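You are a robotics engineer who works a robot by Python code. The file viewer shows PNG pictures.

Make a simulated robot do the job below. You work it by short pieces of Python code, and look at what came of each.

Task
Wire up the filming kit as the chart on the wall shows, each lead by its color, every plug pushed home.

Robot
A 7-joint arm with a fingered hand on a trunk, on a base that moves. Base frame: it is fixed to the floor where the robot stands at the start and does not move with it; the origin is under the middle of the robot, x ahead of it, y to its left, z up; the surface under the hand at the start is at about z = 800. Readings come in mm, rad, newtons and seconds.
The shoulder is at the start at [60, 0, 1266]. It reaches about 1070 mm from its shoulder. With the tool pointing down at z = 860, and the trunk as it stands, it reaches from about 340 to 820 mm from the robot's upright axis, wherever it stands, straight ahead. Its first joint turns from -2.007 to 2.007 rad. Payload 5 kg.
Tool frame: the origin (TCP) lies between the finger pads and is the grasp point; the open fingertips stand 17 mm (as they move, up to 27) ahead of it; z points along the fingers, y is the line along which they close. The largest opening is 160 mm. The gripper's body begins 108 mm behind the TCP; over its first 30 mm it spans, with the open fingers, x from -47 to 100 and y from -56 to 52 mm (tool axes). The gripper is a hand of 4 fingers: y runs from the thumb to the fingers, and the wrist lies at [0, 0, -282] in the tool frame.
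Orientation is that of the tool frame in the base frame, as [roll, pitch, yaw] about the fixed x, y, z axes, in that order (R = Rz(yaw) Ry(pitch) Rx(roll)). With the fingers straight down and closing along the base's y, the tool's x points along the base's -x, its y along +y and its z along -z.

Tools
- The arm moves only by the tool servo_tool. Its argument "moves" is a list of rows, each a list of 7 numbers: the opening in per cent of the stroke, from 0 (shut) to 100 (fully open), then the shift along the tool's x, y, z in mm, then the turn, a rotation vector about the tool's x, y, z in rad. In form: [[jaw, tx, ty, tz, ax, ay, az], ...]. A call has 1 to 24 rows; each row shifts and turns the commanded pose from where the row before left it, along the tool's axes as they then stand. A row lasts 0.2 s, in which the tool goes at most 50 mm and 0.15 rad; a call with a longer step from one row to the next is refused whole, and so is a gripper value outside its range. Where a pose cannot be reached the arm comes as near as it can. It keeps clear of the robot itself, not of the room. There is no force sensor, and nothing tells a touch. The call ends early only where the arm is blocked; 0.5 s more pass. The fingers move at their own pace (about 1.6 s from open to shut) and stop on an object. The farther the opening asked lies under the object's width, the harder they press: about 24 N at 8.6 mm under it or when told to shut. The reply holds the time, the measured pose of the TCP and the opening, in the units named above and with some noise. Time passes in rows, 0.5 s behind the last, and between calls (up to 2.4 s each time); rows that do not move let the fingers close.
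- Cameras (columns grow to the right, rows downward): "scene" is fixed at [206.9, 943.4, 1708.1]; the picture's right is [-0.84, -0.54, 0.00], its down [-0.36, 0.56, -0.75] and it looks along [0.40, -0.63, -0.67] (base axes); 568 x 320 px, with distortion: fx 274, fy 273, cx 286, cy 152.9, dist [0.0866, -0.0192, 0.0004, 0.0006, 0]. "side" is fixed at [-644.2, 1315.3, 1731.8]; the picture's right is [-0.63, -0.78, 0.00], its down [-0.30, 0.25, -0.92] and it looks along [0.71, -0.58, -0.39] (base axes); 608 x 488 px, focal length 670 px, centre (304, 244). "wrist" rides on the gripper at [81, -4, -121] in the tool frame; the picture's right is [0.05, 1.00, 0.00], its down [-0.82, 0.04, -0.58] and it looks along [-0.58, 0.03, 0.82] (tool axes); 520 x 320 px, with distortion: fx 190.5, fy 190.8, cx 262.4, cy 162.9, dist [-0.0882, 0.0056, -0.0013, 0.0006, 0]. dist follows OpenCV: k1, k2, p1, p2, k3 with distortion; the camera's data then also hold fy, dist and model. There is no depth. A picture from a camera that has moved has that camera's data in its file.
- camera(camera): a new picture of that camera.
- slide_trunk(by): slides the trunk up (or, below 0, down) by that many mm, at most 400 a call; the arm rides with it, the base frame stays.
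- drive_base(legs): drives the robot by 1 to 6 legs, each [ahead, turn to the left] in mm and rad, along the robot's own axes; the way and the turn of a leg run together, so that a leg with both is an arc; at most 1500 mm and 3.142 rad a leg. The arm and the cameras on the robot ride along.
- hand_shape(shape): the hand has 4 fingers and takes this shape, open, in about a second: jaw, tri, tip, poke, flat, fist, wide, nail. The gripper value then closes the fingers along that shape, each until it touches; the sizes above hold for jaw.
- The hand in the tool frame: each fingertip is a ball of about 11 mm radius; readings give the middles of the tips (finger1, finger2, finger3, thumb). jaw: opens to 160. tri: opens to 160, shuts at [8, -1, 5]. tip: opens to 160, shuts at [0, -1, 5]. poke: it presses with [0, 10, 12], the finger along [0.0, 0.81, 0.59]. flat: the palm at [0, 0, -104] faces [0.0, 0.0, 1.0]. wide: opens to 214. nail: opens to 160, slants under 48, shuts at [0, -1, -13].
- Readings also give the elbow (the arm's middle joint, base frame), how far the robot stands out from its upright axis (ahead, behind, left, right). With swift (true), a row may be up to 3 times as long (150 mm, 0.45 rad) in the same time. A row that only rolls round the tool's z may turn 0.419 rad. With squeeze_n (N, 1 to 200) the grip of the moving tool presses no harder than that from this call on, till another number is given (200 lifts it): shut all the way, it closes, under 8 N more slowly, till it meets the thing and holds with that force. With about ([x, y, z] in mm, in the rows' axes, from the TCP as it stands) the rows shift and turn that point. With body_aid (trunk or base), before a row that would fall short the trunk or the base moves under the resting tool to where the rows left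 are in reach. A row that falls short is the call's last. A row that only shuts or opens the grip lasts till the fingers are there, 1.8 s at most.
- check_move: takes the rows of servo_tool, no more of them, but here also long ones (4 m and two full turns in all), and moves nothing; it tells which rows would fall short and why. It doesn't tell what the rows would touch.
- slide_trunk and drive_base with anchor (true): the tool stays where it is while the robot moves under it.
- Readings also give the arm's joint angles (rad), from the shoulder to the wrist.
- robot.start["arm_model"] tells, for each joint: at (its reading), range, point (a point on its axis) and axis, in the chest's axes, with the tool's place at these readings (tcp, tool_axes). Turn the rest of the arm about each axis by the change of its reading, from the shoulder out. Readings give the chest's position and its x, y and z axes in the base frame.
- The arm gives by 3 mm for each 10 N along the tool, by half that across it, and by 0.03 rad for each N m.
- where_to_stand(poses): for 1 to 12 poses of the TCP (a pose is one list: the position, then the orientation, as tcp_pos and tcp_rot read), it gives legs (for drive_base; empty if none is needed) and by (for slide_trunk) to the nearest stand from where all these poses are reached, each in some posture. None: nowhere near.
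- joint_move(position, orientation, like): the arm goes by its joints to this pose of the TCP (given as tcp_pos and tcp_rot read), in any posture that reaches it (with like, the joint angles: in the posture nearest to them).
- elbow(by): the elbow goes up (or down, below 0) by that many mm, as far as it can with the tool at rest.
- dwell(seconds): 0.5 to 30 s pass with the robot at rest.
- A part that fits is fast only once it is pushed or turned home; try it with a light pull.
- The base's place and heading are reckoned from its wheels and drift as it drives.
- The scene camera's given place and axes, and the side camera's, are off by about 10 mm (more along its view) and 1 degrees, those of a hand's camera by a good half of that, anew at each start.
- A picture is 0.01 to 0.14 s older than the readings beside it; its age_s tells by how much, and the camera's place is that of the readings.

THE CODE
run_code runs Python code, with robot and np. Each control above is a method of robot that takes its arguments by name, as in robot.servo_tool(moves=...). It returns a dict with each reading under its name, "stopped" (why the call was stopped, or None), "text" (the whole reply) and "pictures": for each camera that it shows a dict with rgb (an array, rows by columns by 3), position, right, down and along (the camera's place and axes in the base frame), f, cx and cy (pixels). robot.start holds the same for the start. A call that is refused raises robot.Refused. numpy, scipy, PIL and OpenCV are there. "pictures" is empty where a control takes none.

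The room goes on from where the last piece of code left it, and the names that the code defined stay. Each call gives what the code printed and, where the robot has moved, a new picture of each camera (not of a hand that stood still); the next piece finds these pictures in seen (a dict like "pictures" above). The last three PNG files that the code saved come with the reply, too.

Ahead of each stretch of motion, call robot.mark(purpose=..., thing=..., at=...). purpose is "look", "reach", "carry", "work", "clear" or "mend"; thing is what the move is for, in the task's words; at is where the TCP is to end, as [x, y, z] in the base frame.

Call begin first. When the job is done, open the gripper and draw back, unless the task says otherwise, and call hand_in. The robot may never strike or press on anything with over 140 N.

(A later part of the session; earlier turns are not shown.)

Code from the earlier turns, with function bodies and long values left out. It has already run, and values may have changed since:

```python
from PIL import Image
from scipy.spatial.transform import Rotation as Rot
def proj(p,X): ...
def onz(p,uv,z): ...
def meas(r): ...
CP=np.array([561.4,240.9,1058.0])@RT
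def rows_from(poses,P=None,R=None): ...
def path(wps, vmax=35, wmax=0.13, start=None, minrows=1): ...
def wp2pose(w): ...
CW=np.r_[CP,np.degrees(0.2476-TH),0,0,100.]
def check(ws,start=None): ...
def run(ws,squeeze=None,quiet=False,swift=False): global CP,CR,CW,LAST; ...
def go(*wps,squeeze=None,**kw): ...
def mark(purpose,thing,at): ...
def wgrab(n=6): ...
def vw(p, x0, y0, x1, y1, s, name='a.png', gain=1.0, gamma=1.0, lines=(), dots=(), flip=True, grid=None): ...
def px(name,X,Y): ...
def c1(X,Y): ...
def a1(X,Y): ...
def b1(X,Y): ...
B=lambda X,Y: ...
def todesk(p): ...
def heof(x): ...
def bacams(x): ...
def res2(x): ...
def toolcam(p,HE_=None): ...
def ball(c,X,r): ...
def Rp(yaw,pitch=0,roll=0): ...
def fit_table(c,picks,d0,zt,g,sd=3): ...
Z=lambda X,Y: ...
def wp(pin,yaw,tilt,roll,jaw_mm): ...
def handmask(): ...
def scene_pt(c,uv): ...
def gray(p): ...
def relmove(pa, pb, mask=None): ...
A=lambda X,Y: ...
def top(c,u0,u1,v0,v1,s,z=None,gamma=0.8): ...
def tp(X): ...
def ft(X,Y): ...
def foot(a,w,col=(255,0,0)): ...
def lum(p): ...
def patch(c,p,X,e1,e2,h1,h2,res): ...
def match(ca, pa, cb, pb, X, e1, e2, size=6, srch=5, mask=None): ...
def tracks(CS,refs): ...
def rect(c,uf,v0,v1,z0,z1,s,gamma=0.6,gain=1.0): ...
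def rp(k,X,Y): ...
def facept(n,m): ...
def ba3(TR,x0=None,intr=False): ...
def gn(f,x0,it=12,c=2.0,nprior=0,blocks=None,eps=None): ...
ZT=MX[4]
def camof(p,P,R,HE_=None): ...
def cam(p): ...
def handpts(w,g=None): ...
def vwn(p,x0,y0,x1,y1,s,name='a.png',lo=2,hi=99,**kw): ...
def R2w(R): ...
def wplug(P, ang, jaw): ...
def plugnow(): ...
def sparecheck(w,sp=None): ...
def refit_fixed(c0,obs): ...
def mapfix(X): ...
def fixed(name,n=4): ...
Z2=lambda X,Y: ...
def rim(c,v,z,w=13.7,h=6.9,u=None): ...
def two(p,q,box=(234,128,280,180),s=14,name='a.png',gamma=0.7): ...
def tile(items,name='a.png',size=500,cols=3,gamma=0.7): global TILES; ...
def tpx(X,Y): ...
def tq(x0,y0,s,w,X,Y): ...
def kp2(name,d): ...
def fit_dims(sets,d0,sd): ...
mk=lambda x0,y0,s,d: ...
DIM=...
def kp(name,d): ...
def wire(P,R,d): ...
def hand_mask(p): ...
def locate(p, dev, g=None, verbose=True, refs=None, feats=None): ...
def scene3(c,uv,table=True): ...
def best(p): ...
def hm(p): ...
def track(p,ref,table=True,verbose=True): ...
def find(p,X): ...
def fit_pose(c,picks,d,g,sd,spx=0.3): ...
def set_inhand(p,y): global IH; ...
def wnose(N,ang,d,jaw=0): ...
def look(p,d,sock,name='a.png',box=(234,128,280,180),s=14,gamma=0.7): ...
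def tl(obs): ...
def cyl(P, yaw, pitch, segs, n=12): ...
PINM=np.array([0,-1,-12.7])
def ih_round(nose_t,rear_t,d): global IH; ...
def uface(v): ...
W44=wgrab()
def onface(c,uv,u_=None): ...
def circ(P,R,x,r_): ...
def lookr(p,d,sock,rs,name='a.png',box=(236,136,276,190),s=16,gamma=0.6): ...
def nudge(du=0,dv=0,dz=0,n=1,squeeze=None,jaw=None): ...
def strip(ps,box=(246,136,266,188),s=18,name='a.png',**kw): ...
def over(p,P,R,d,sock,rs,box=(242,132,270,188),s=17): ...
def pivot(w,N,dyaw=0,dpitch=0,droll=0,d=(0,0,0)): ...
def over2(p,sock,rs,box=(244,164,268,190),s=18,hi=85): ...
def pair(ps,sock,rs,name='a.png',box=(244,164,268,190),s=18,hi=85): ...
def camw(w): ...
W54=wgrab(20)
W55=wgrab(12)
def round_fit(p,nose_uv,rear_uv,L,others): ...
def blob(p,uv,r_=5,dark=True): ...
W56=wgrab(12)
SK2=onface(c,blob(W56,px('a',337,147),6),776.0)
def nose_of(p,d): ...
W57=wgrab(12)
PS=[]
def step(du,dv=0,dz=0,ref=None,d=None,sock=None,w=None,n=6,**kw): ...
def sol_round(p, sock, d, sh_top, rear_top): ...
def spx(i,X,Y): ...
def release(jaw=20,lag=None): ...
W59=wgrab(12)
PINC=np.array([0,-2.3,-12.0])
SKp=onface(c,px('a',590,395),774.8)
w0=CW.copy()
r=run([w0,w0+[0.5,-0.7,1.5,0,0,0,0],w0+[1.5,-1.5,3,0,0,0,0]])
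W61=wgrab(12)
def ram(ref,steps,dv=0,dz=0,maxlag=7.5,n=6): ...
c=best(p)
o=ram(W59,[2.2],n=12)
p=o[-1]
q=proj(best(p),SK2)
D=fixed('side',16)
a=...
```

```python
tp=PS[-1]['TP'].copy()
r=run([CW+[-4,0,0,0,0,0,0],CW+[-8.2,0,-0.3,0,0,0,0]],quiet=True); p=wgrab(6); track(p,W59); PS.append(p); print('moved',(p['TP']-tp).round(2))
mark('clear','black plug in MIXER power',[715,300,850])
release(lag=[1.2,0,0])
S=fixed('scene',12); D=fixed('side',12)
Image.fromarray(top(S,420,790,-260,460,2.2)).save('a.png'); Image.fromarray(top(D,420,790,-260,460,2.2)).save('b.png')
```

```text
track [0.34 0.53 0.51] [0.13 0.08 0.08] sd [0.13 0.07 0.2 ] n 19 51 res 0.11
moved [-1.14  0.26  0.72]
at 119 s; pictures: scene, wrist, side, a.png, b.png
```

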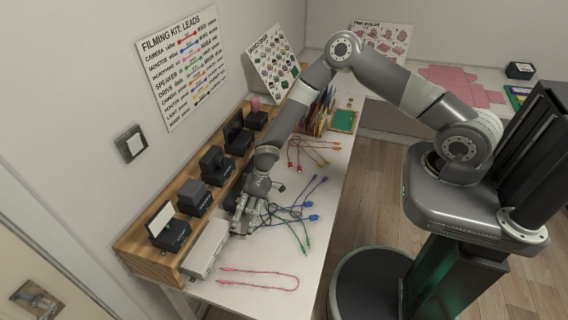

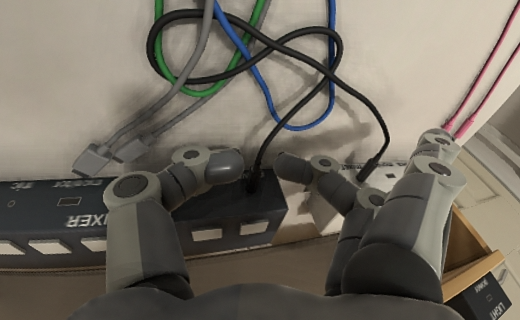

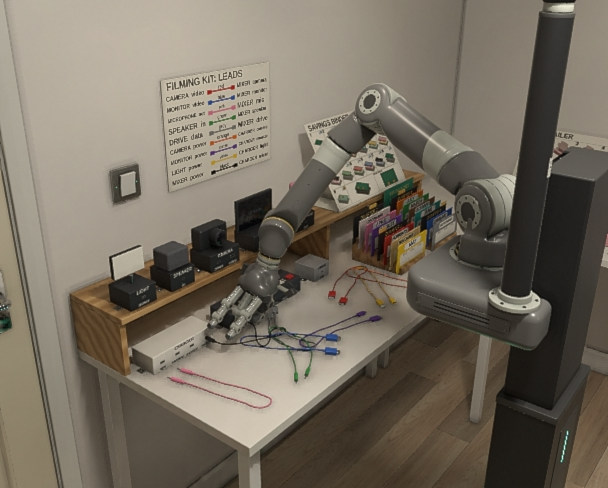

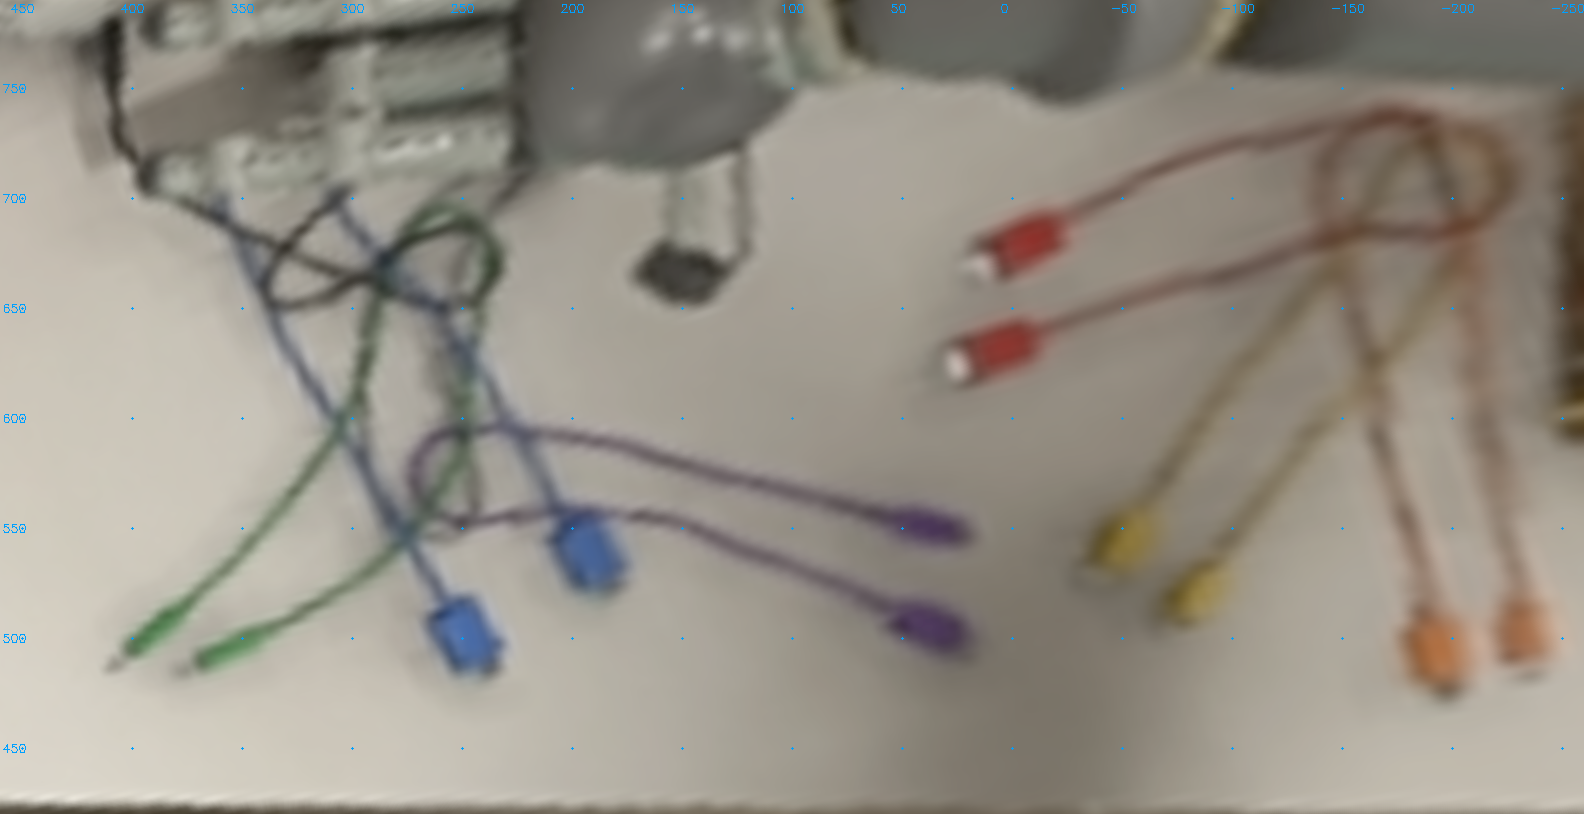

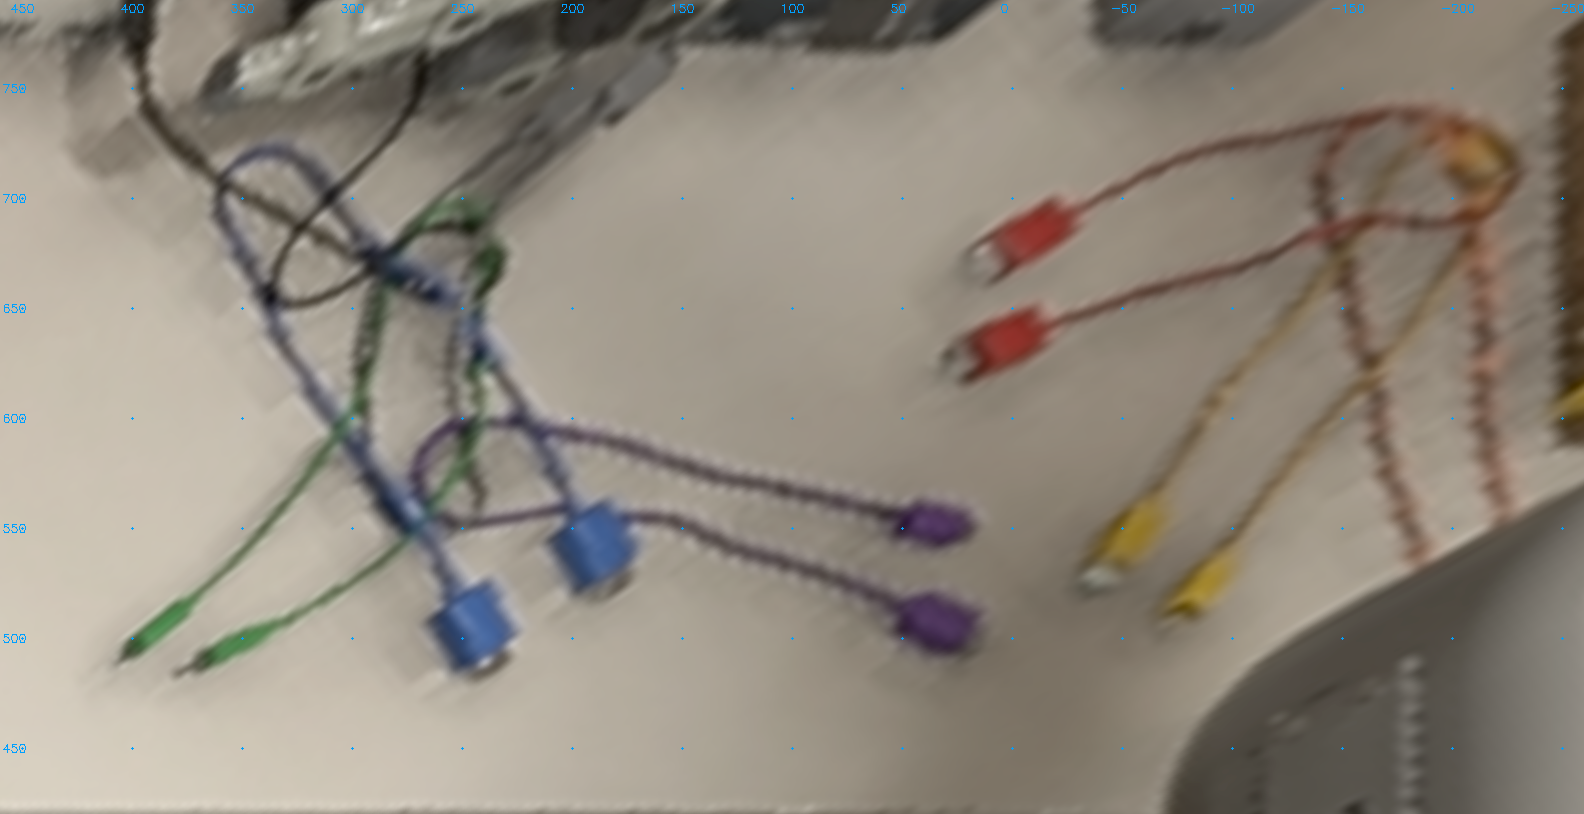

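```python
W62=wgrab(16); c=track(W62,W59)
a=[vwn(W62,232,140,272,205,13,None,gamma=0.6,lines=L) for L in ([],[(proj(c,circ(SKp,np.eye(3),x,r_)),(0,255,0)) for x,r_ in ((0,5),(-26.3,5))])]
Image.fromarray(np.hstack(a)).save('a.png')
vw(W62,130,0,400,160,5,'b.png',gamma=0.7)
PIN=PINM.copy()
for yaw in (107,128):
  for tilt in (12,20):
    ws=path([wp([725,298,855],7,12,14,20),wp([600,330,870],55,tilt,9,20),wp([500,345,850],yaw-5,tilt,6,20),wp([499,349,816],yaw,tilt,4.5,19)])
    print(yaw,tilt,len(ws),check(ws)[:200].split('\n')[0])
```

```text
track [0.19 1.   0.33] [0.   0.12 0.06] sd [0.08 0.07 0.1 ] n 22 54 res 0.11
107 12 16 every row is in reach
107 20 17 every row is in reach
128 12 19 every row is in reach
128 20 19 every row is in reach
at 119 s; pictures: scene, wrist, side, a.png, b.png
```

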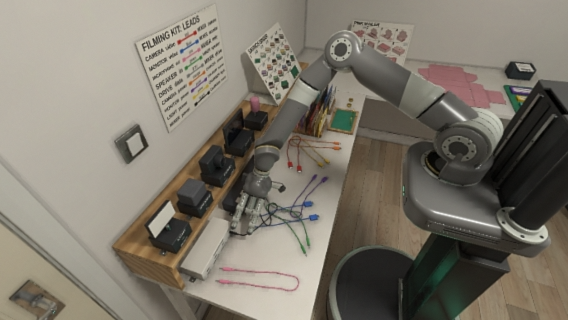

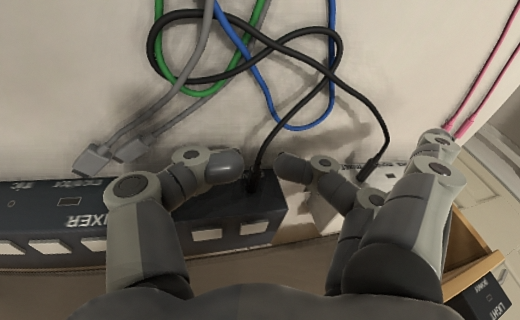

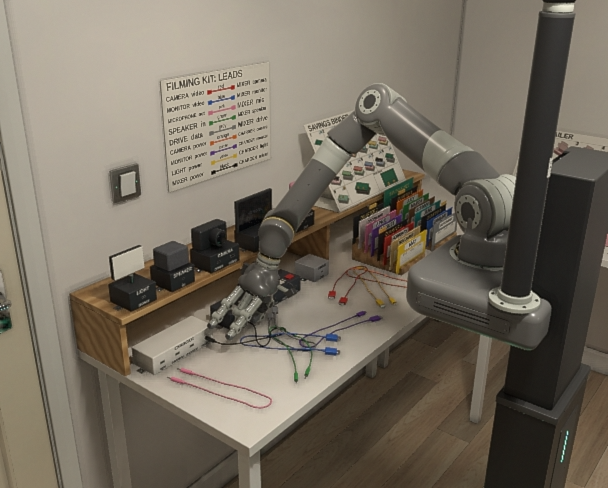

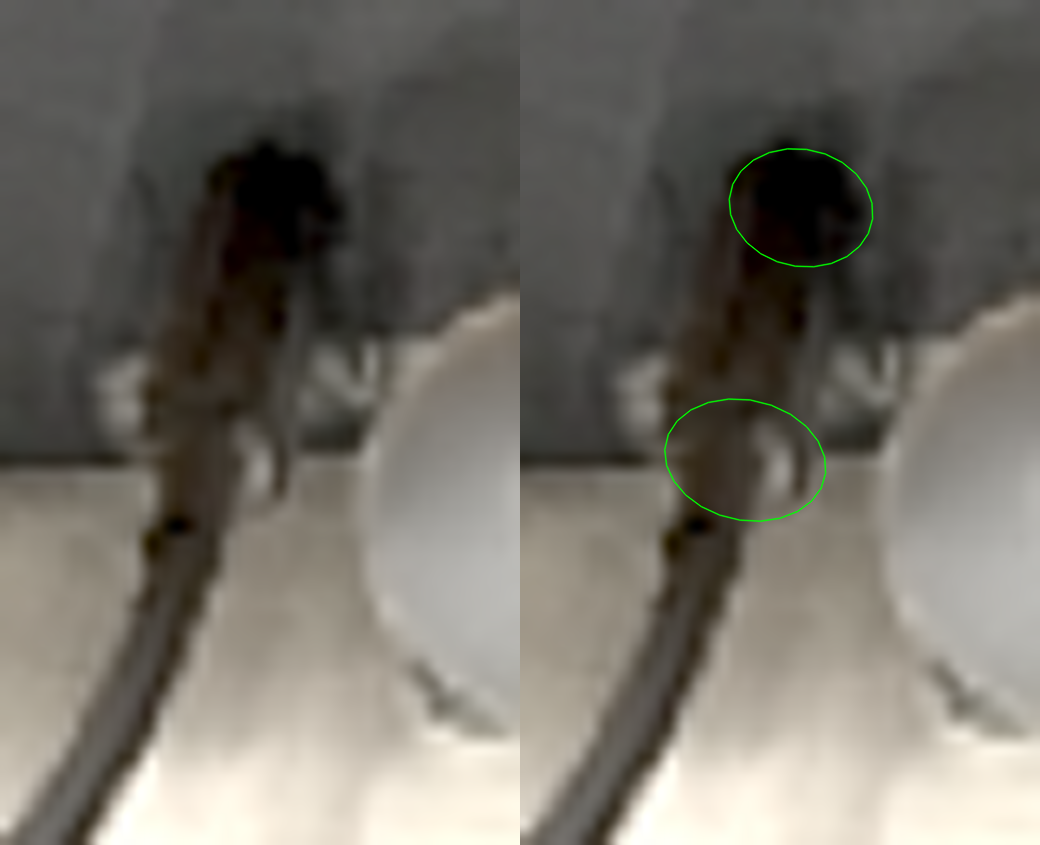

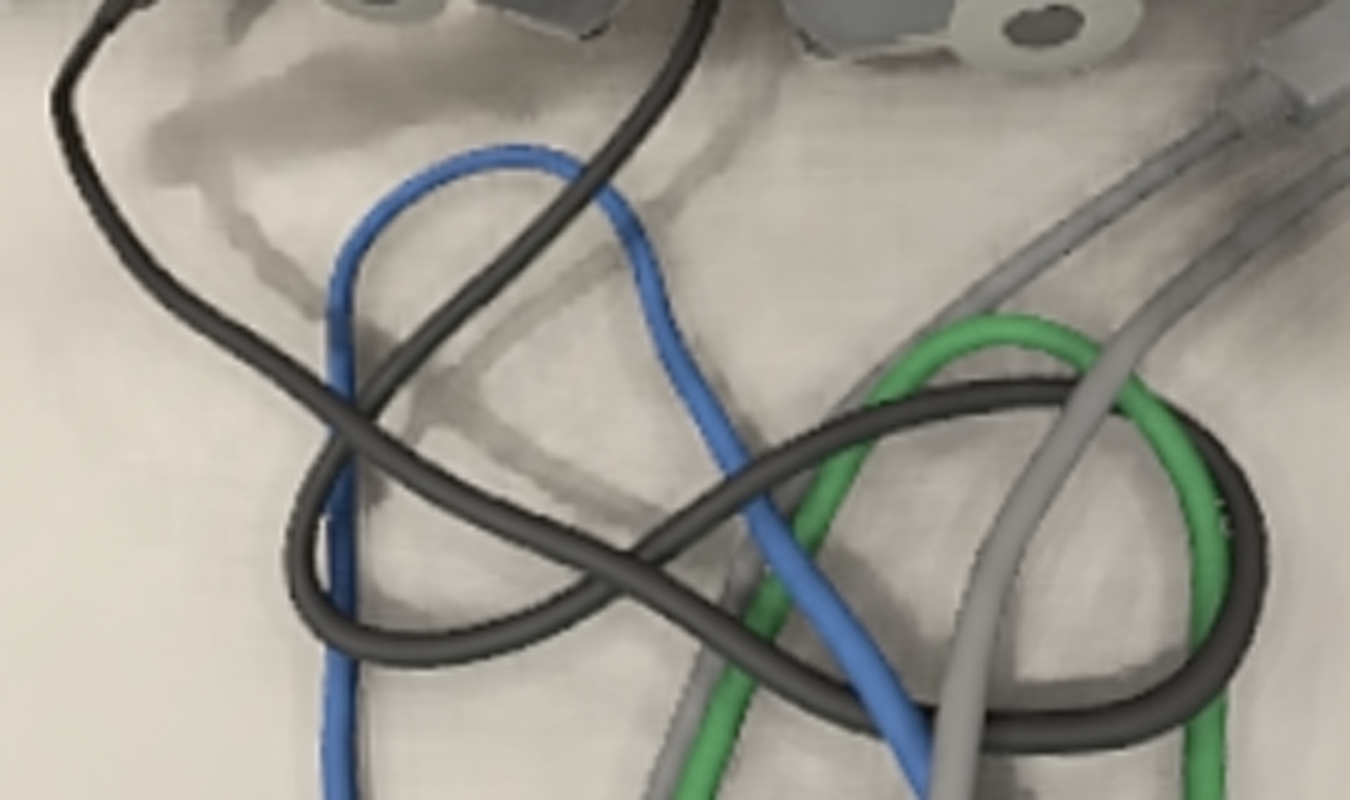

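```python
mark('reach','green lead plug',[499,352,803])
ws=path([wp([735,297,858],7,12,14,20),wp([620,325,875],50,12,9,20),wp([502,345,846],103,13,6,20)],vmax=40)
r=run(ws)
W63=wgrab(8); c=best(W63)
Image.fromarray(top(c,450,570,290,430,7,z=ZT+5)).save('a.png')
```

```text
t 122.6 cmd [499.1 347.3 833.8 103.   13.    6.   12.5] err [-1.   0.9  0.4] [-0.08 -0.35 -0.19] w 20.3 q [ 0.5   1.08  0.74  2.18 -1.32  0.56 -2.35] tips [-0.5, 21.1, -11.4] [-0.1, -23.6, -13.3]
at 123 s; pictures: scene, wrist, side, a.png
```

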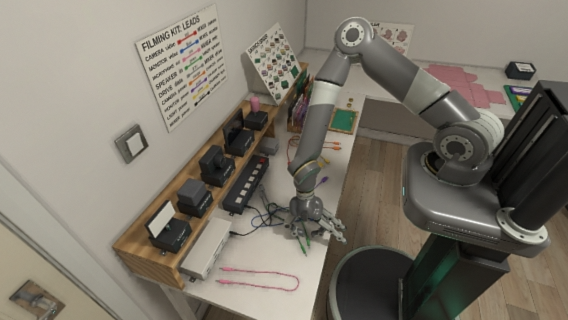

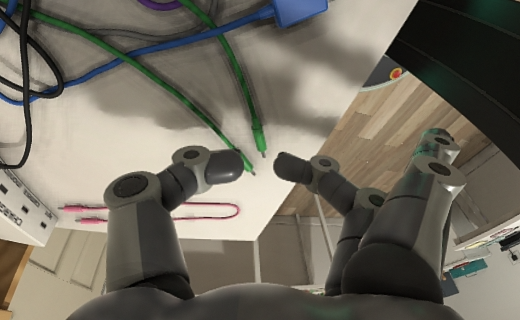

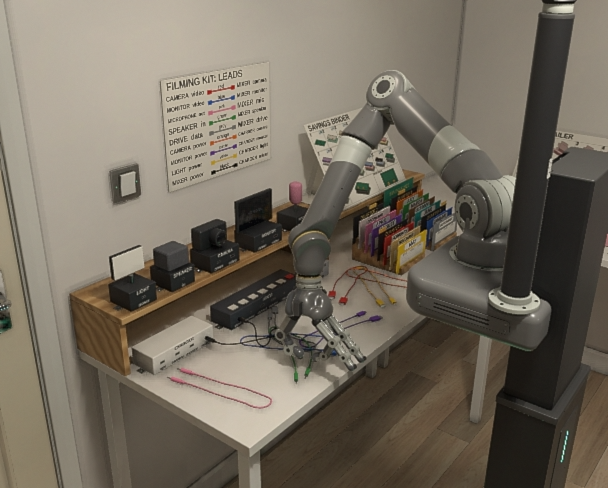

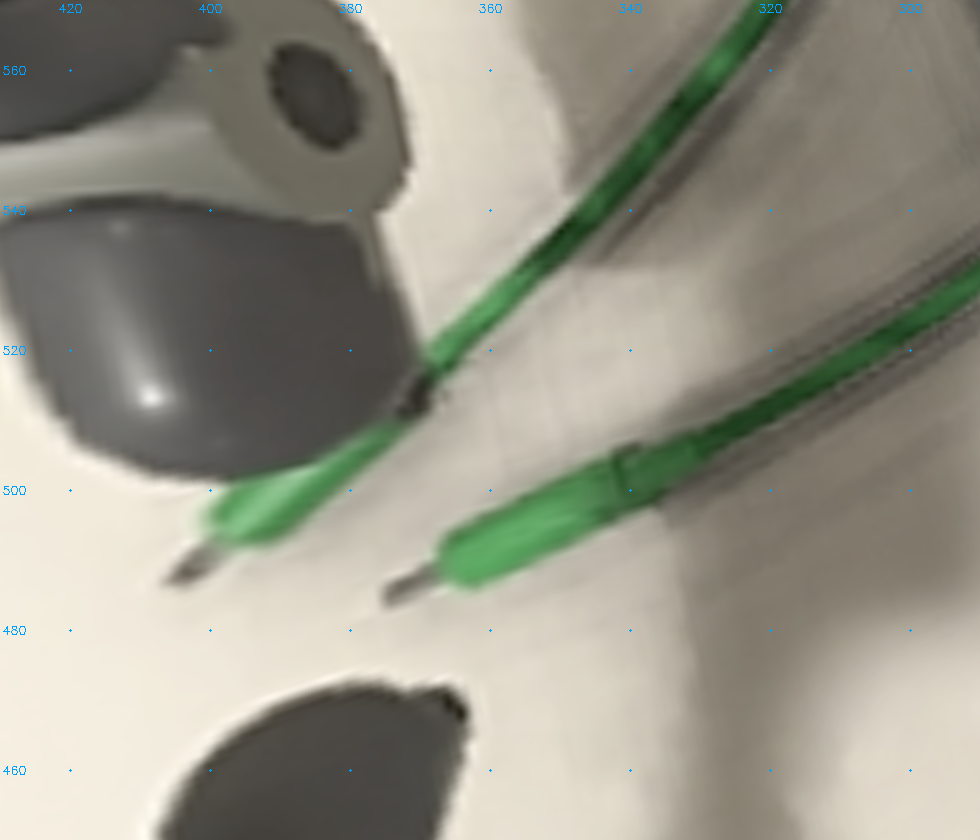

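```python
def pickw(rear,head,ahead,tilt,roll,jaw,z=814.7,side=0):
    global PIN
    PIN=PINC.copy(); h=np.radians(head); p=np.array(rear,float)+ahead*np.array([np.cos(h),np.sin(h)])+side*np.array([-np.sin(h),np.cos(h)])
    return wp([p[0],p[1],z-0.7],head,tilt,roll,jaw)
def grip_lift(w0,what,to,lift=27,droll=5.5,sq=24):
    w1=w0.copy(); w1[6]=0
    run([w1],squeeze=5)
    mark('carry',what,to)
    ws=[w1+[0,0,lift*f,0,0,droll*g,0] for f,g in [(0.18,0.18),(0.48,0.45),(0.8,0.8),(1,1)]]
    return run(ws,squeeze=sq)
w0=pickw([501.5,339],114.6,5.5,12,4.5,19)
go(w0+[0,0,12,0,0,0.5,0],w0,vmax=14)
Wp=wgrab(4)
r=grip_lift(w0,'green plug to MIXER speaker',[735,252,826])
W64=wgrab(12); c=best(W64); print(r['fingertips'])
two(Wp,W64,box=(235,130,285,195),s=14)
D=fixed('side',8); q=proj(D,CP); vw(D,q[0]-30,q[1]-25,q[0]+30,q[1]+25,18,'c.png',flip=False,gamma=0.8)
S=fixed('scene',8); q=proj(S,CP); vw(S,q[0]-25,q[1]-22,q[0]+25,q[1]+22,20,'b.png',flip=False,gamma=0.8);
```

```text
t 123.7 cmd [495.2 344.9 802.5 114.6  12.    4.5  11.9] err [-0.1  1.  -0.6] [0.06 0.04 0.13] w 19.7 q [ 0.44  1.14  0.68  2.14 -1.4   0.56 -2.49] tips [-0.5, 19.8, -12.2] [-0.1, -22.0, -13.6]
t 125.3 cmd [495.2 344.9 802.5 114.6  12.    4.5   0. ] err [-0.2  0.7 -0.2] [-0.   -0.11  0.04] w 0.6 q [ 0.44  1.14  0.68  2.14 -1.4   0.56 -2.49] tips [-0.5, 10.0, -11.2] [0.1, -16.8, -12.8]
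t 126.6 cmd [495.2 344.9 829.5 114.6  12.   10.    0. ] err [-0.6  0.6 -0.4] [-0.04  0.06  0.15] w 0.2 q [ 0.47  1.13  0.76  2.1  -1.25  0.74 -2.68] tips [0.4, 8.1, -11.3] [0.1, -16.8, -12.8]
[[30.1, 95.2, 5.4], [0.4, 8.1, -11.3], [-29.7, 96.5, 3.7], [0.1, -16.8, -12.8]]
at 127 s; pictures: scene, wrist, side, a.png, c.png, b.png
```

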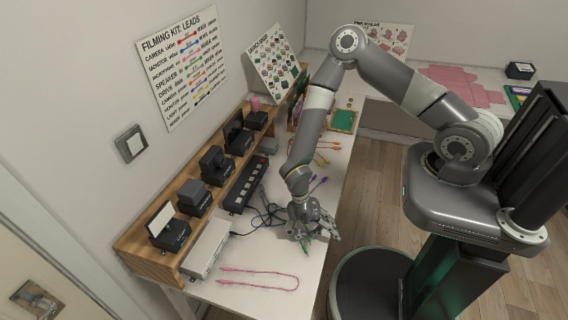

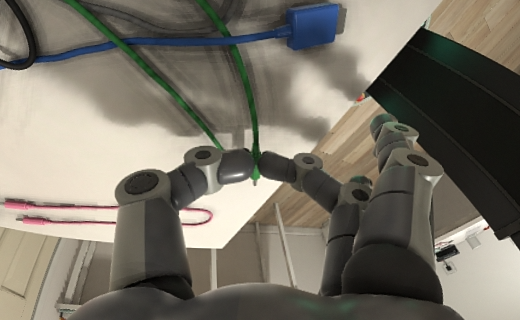

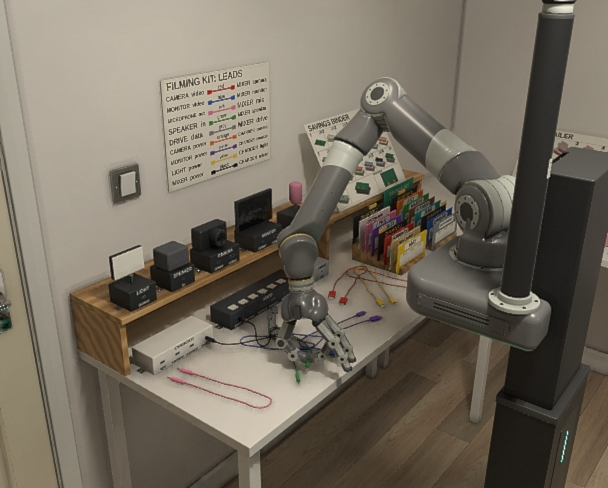

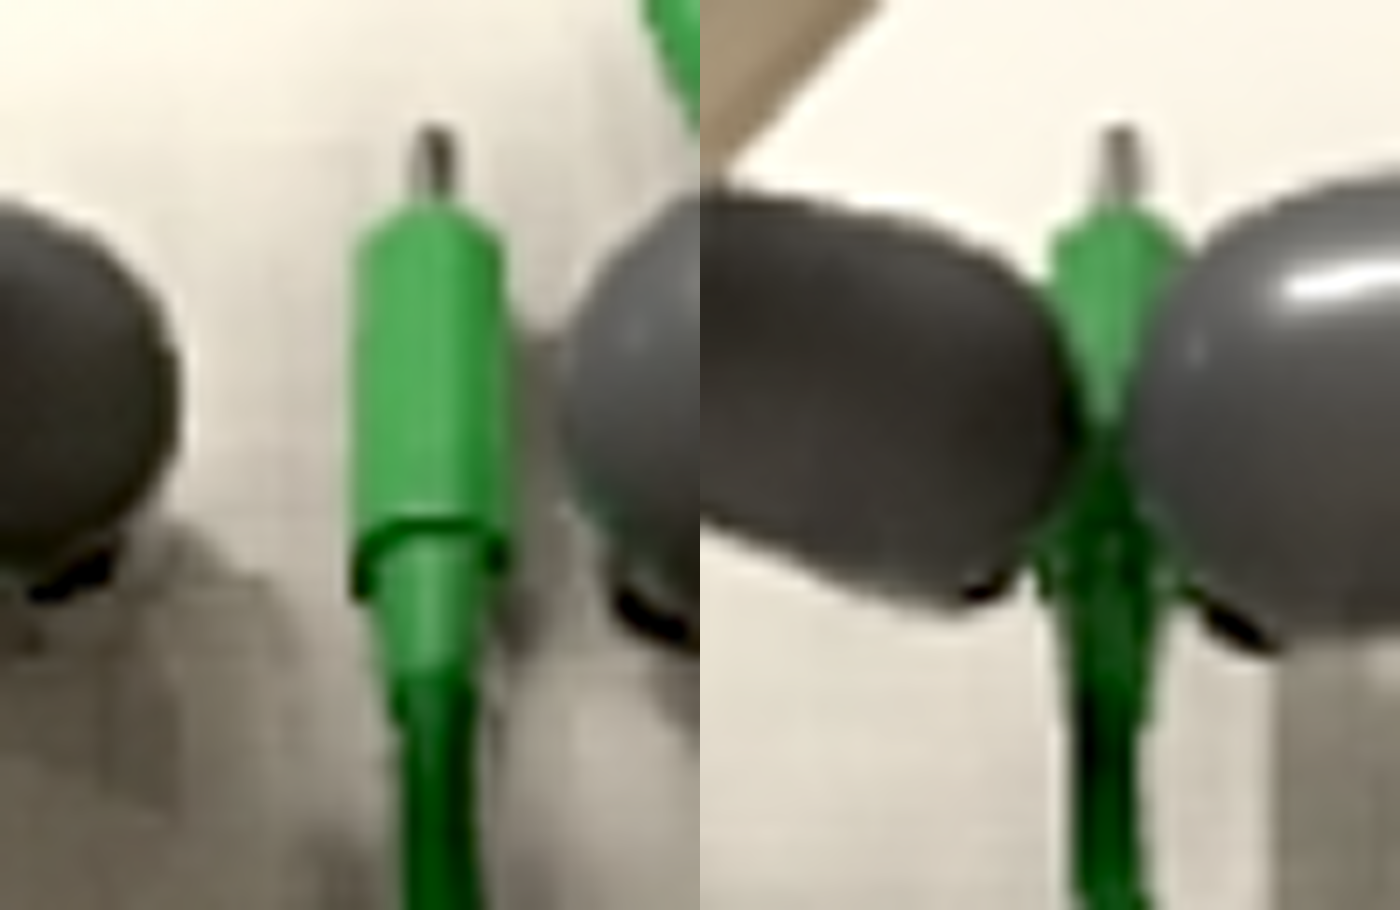

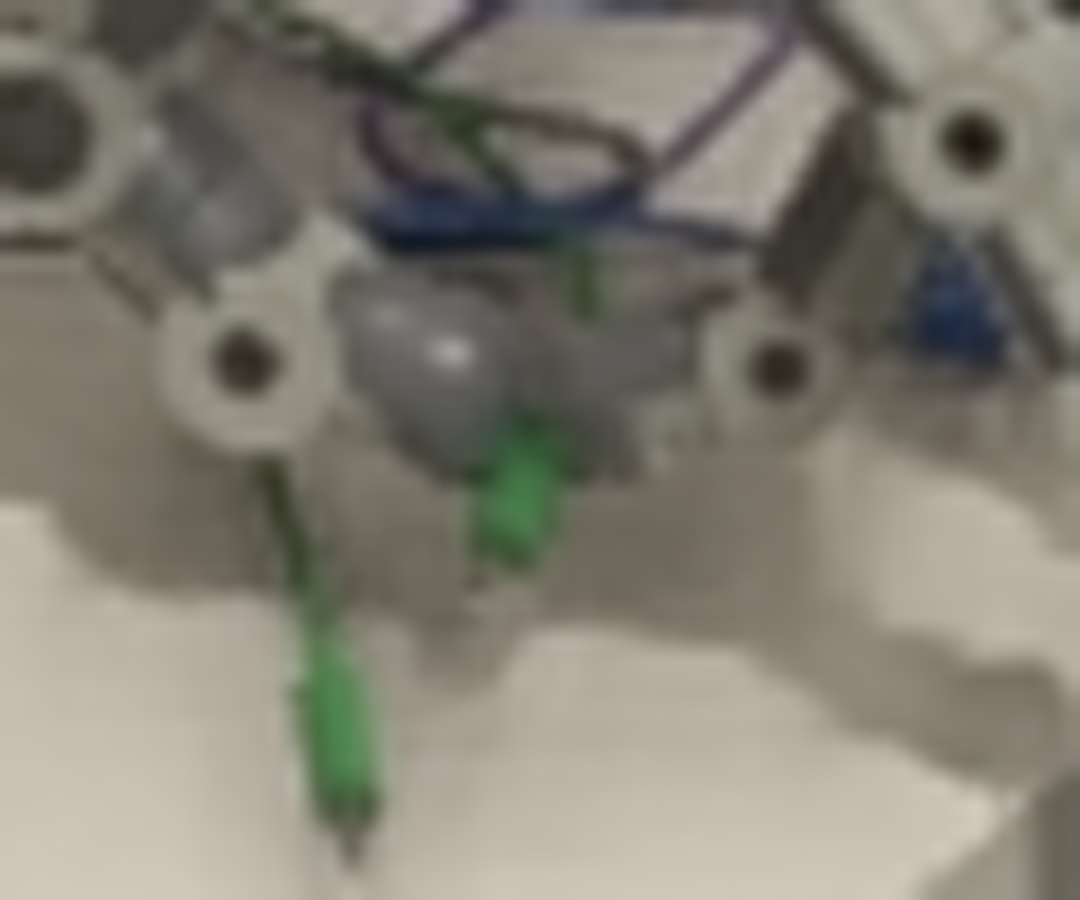

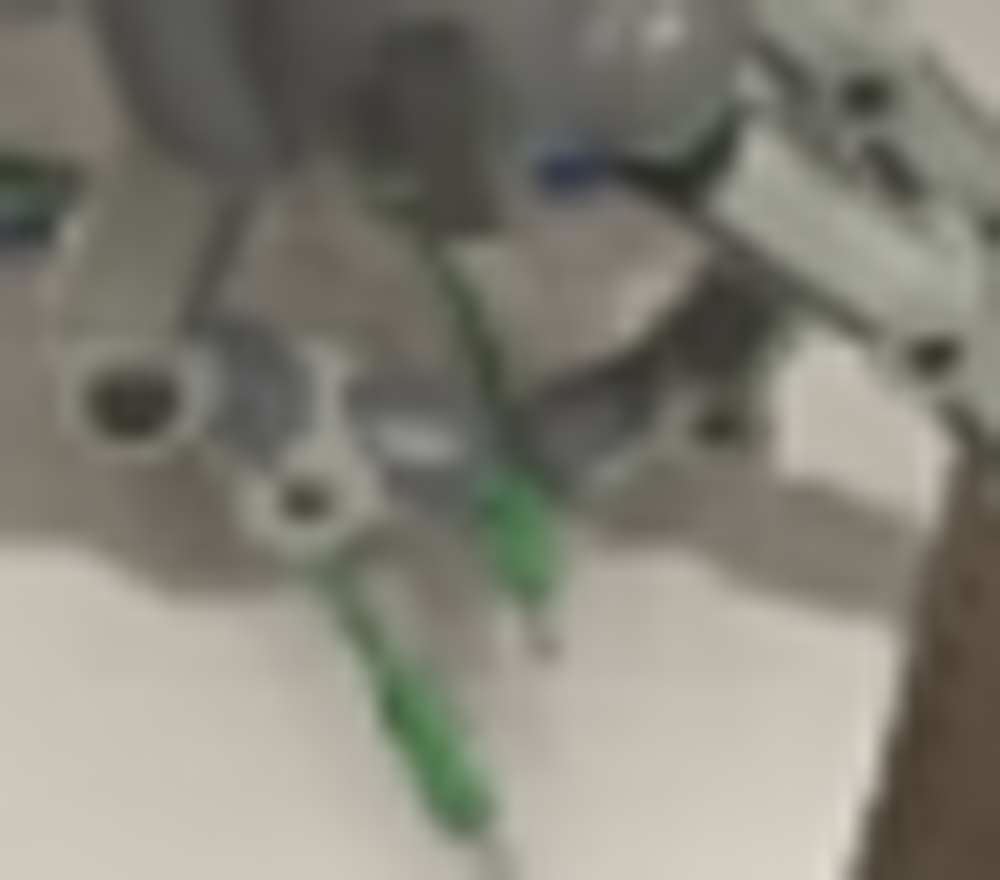

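```python
DIM['J']=dJ=np.array([26.8,9.6,9.6,11.5,3.5,3.5,1.5,0.8])
n,r_=round_fit(W64,px('a',422,138),px('a',403,578),39.8,[(D,px('c',487,590)),(S,px('b',545,655))])
cp=best(Wp)
for nm,uv in (('nose',px('a',434,138)),('sh',px('a',432,262)),('rear',px('a',430,578))):
    X=np.array(onz(cp,uv,ZT+4.7)).ravel(); print(nm,X.round(1),(Wp['TR'].T@(X-Wp['TP'])).round(1))
for p in (W44,W56,W57,W54,W55):
    c=best(p); q=proj(c,[774.6,248,825.5]); print(q.round(1),end=' ')
a=[]
for p in (W44,W56,W57,W54,W55):
    c=best(p); a.append(rect(c,774.6,235,262,812,839,12,gamma=0.5))
Image.fromarray(np.hstack(a)).save('b.png')
```

```text
nose [-35.5  -3.1   4.8] rear [ 3.8 -3.2 -1.6] z at x=0 -1.0 tilt 9.3 yaw 0.1 [array([0.6, 0.4]), array([-0.2,  0.4]), array([-0.1, -0.3])]
nose [485.6 376.5 807.1] [-32.6  -3.9   1.6]
sh [491.3 364.7 807.1] [-19.8  -4.1  -1.2]
rear [503.3 339.9 807.1] [ 7.1 -4.7 -7. ]
[204.4 200.2] [ 57.2 245.2] [ 49.1 238.9] [ 21.9 112.1] [38.1 99.6]
at 127 s; pictures: b.png
```

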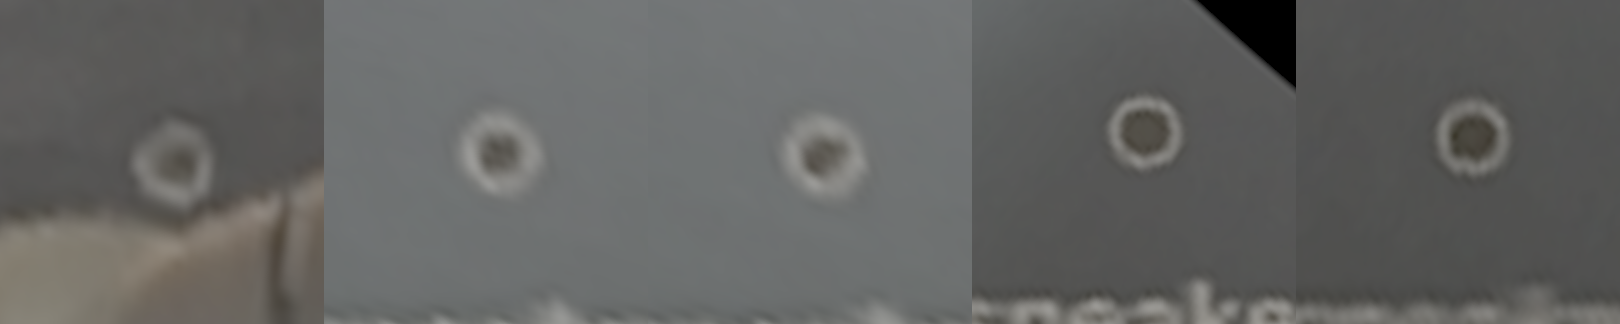

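```python
ih_round([-35,-3.1,4.3],[4.3,-3.2,-2.0],dJ)
SK3=np.array([774.6,247.4,825.7])
wl=[wplug([560,352,862],[75,0,14],0),wplug([680,290,868],[25,0,21],0),wplug([738,252,838],[3,0,24],0),wnose(SK3-[12,0,0],[0,0,25],dJ)]
ws=path(wl,vmax=36); print(len(ws),check(ws)[:100])
r=run(ws); print(r['fingertips'],sparecheck(CW))
W65=wgrab(12); c=best(W65)
lookr(W65,dJ,SK3,2.7,box=(236,140,276,206),s=15,gamma=0.7)
```

```text
17 every row is in reach
fingertips at the last pose, as now bent (base frame): [[602.0, 492.0, 858.0],
t 130.4 cmd [727.4 250.8 825.9  -0.2   9.   25.    0. ] err [-1.1  0.5 -0.3] [0.09 0.05 0.1 ] w 0.2 q [ 0.7   1.23  0.7   1.71 -0.65  0.42 -1.52] tips [0.4, 8.1, -11.3] [0.1, -16.8, -12.8]
[[30.1, 95.2, 5.4], [0.4, 8.1, -11.3], [-29.3, 94.4, 5.2], [0.1, -16.8, -12.8]] [array([757.4, 336.5, 865.3]), array([698.7, 341.4, 857. ])]
model nose [762.  247.7 825.5] ang [ 0.1 -0.  25.1]
at 131 s; pictures: scene, wrist, side, a.png
```

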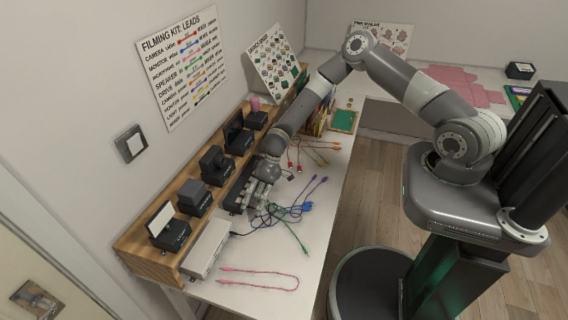

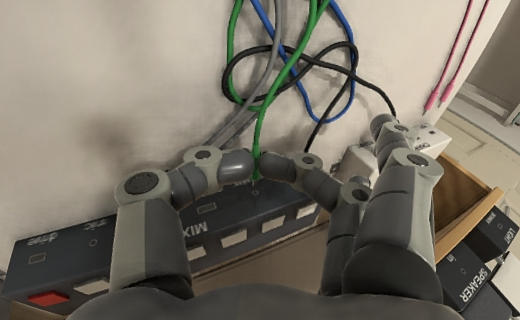

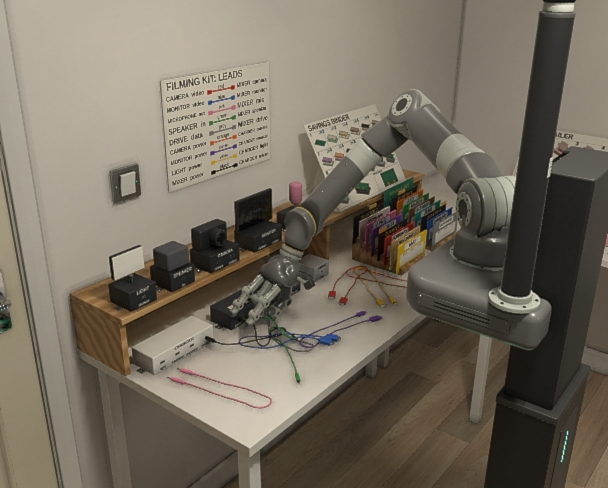

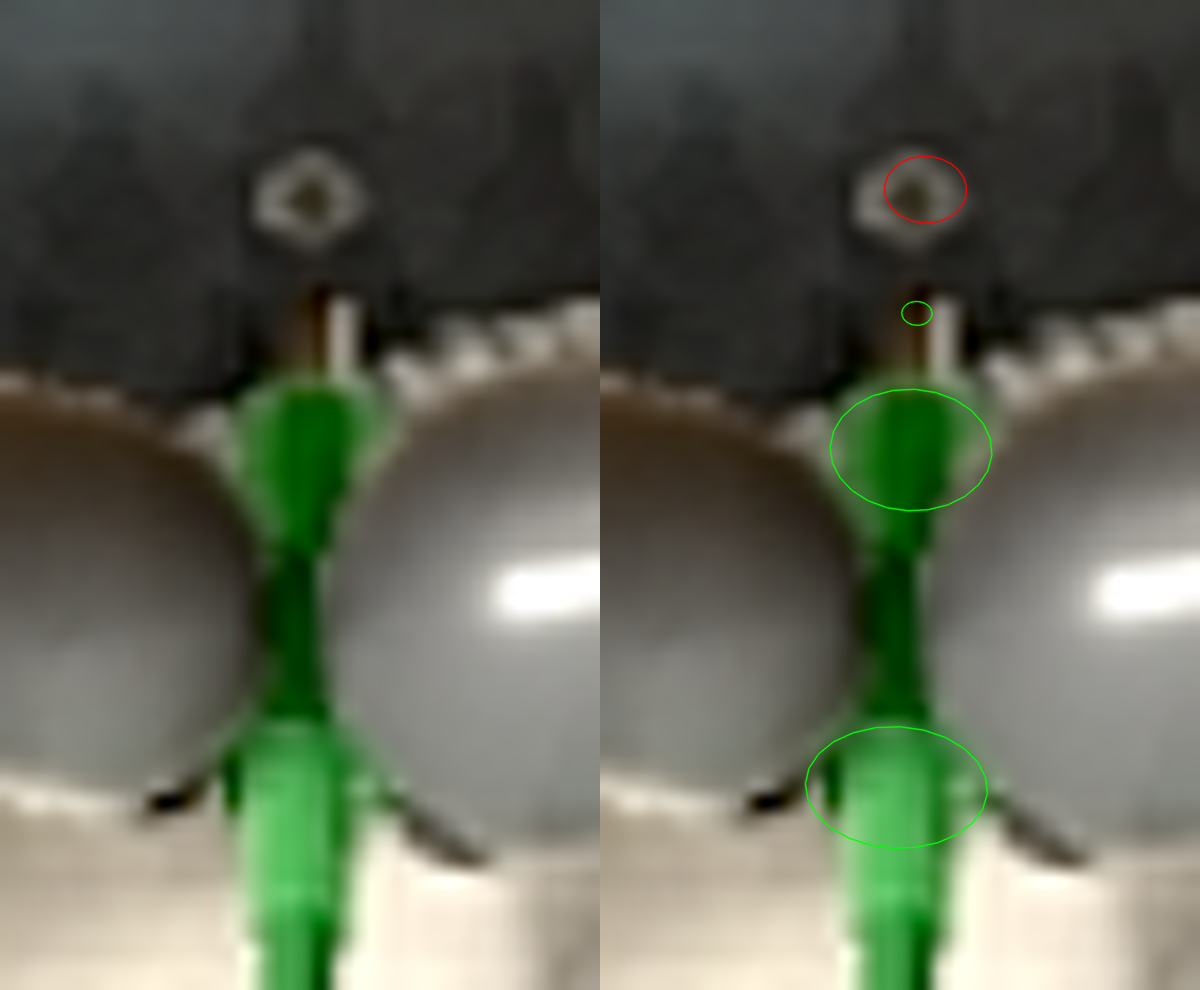

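```python
SK3=onface(c,px('a',311,198),774.8+0.0); print(SK3)
ih_round([-35,-3.25,4.3],[4.3,-3.25,-2.0],dJ)
mark('work','green plug into MIXER speaker',wnose(SK3+[13,0,0],[0,0,25],dJ)[:3])
off=W65['TP']-W65['CP']
r=go(wnose(SK3+[-2.5,0,0]-off*[0,1,1],[0,0,25],dJ),vmax=5,minrows=3)
W66=wgrab(12); track(W66,W65); print(nose_of(W66,dJ)-SK3); lookr(W66,dJ,SK3,2.7,box=(243,168,268,198),s=26,gamma=0.7)
```

```text
[774.494 248.49  825.478]
t 131.5 cmd [736.8 251.7 825.8  -0.    9.1  25.    0. ] err [-1.   0.8 -0. ] [ 0.07 -0.07  0.02] w 0.2 q [ 0.68  1.24  0.7   1.68 -0.65  0.44 -1.53] tips [0.4, 8.1, -11.3] [0.1, -16.8, -12.8]
track [ 0.53  1.72 -0.21] [ 0.03  0.04 -0.02] sd [0.08 0.08 0.08] n 20 59 res 0.08
[-1.976  1.448 -0.098]
model nose [772.5 249.9 825.4] ang [-0. -0. 25.]
at 132 s; pictures: scene, wrist, side, a.png
```

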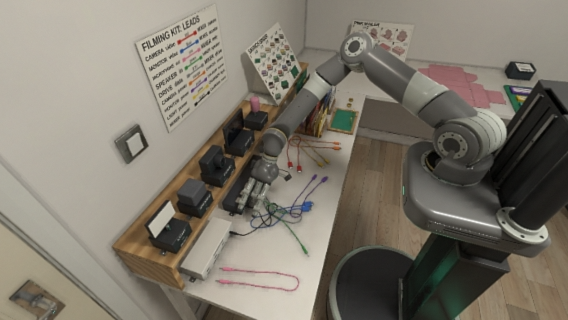

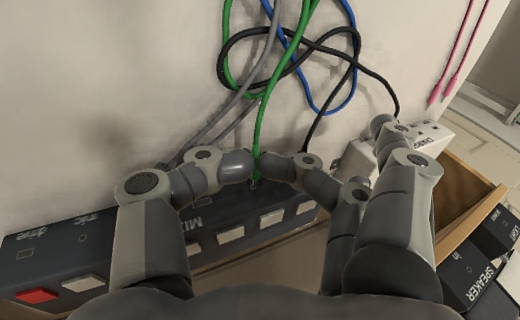

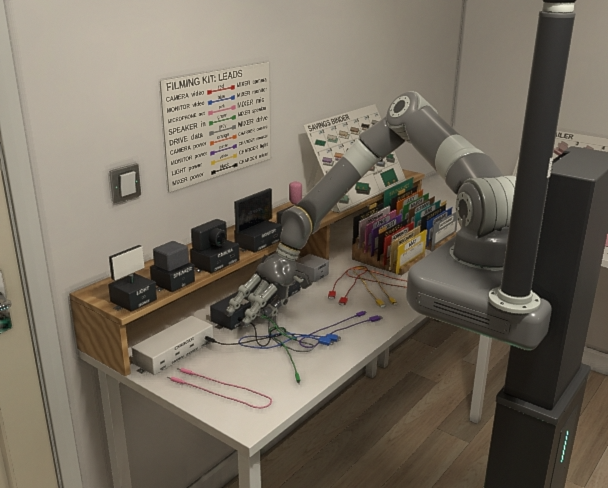

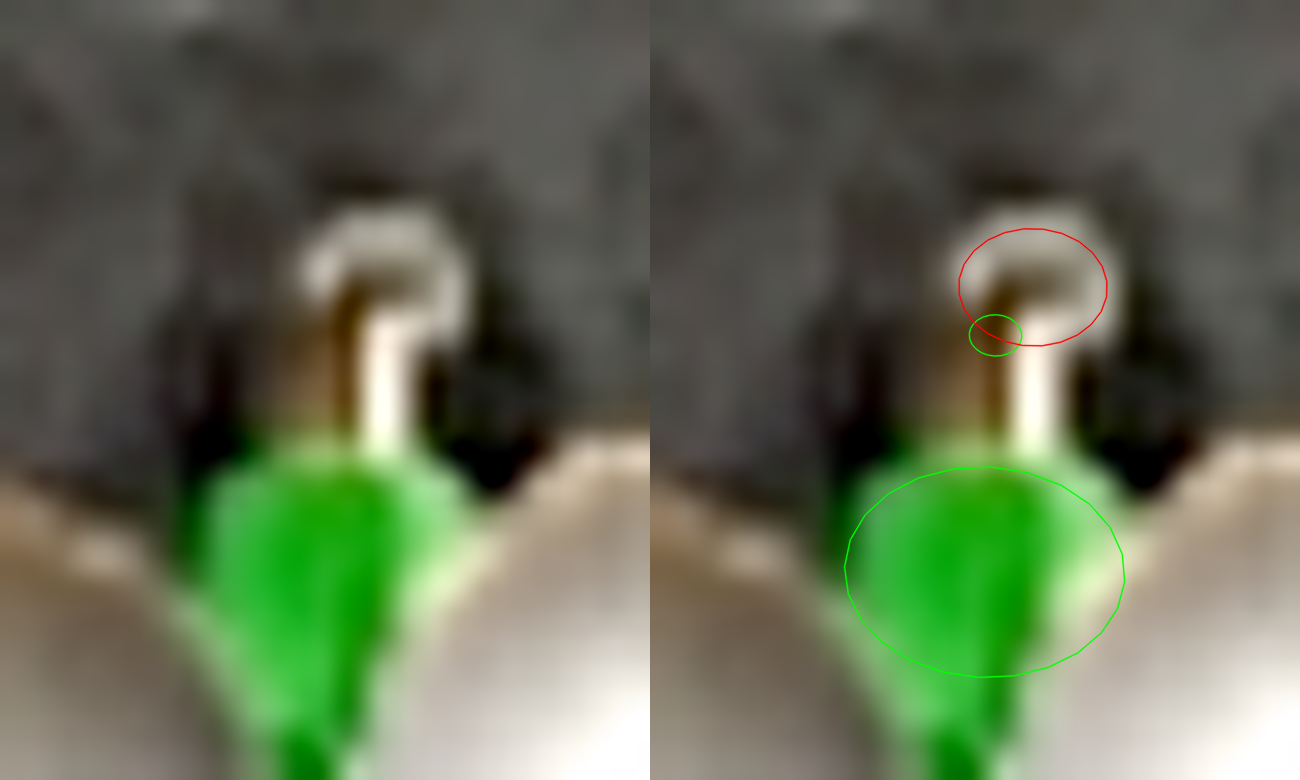

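```python
def enter(ref,d,sock,p,tol=0.45,maxit=3,first=1.0,push=(3,3),aim=(0,0),maxlag=6):
    out=[]
    for it in range(maxit):
        e=nose_of(p,d)-sock-[0,aim[0],aim[1]]
        if it>0 and np.abs(e[1:]).max()<tol: break
        p=step(max(0,-e[0]-first),-e[1],-e[2],ref,d,sock); out.append(p)
    e=nose_of(p,d)-sock-[0,aim[0],aim[1]]
    for i,du in enumerate(push):
        p=step(du,-e[1]*(i==0),-e[2]*(i==0),ref,d,sock); out.append(p)
        if (p['TP']-p['CP'])[0]<-maxlag: break
    return out
o=enter(W65,dJ,SK3,W66,push=(2.5,2.5))
strip([W66]+o,box=(245,140,265,195),s=17,hi=97)
```

```text
lag [0.26 0.87 0.52] rot [-0.    0.06 -0.08] nose-sock [-1.27 -0.88  0.72] w 0.2 [0.4, 8.1, -11.3] [0.1, -16.8, -12.8]
lag [ 0.84  1.48 -0.13] rot [ 0.03  0.06 -0.05] nose-sock [-0.42  0.62 -0.65] w 0.2 [0.4, 8.1, -11.3] [0.1, -16.8, -12.8]
lag [ 0.63  1.91 -0.57] rot [ 0.04  0.04 -0.04] nose-sock [-0.62  0.43 -0.43] w 0.2 [0.4, 8.1, -11.3] [0.1, -16.8, -12.8]
lag [-0.11  1.63 -0.79] rot [ 0.03  0.12 -0.03] nose-sock [ 1.14 -0.27 -0.27] w 0.2 [0.4, 8.1, -11.3] [0.1, -16.8, -12.8]
lag [-0.28  1.9  -0.6 ] rot [0.03 0.17 0.01] nose-sock [ 3.46  0.02 -0.11] w 0.2 [0.4, 8.1, -11.3] [0.1, -16.8, -12.8]
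at 134 s; pictures: scene, wrist, side
```

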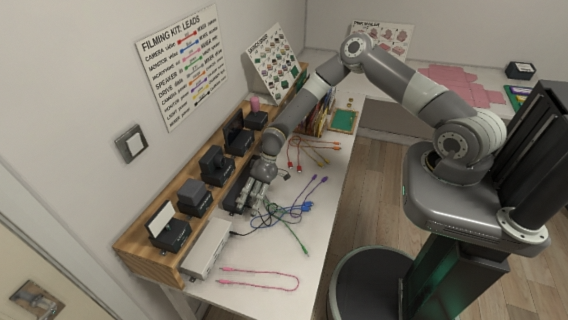

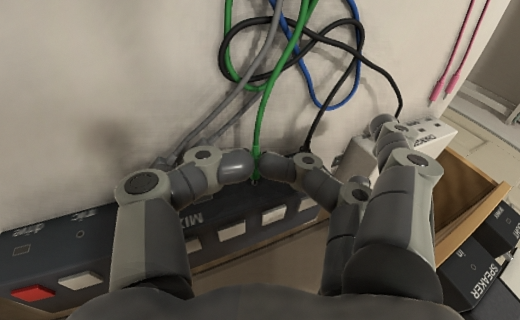

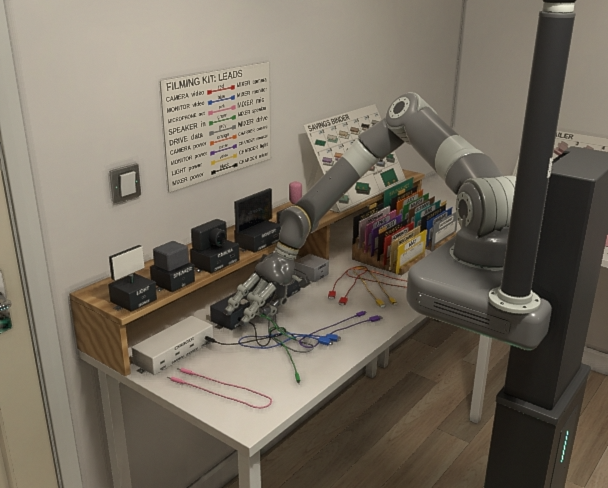

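```python
strip([W66]+o[-3:],box=(245,140,265,195),s=17,hi=97,name='b.png')
```

```text
at 134 s; pictures: b.png
```

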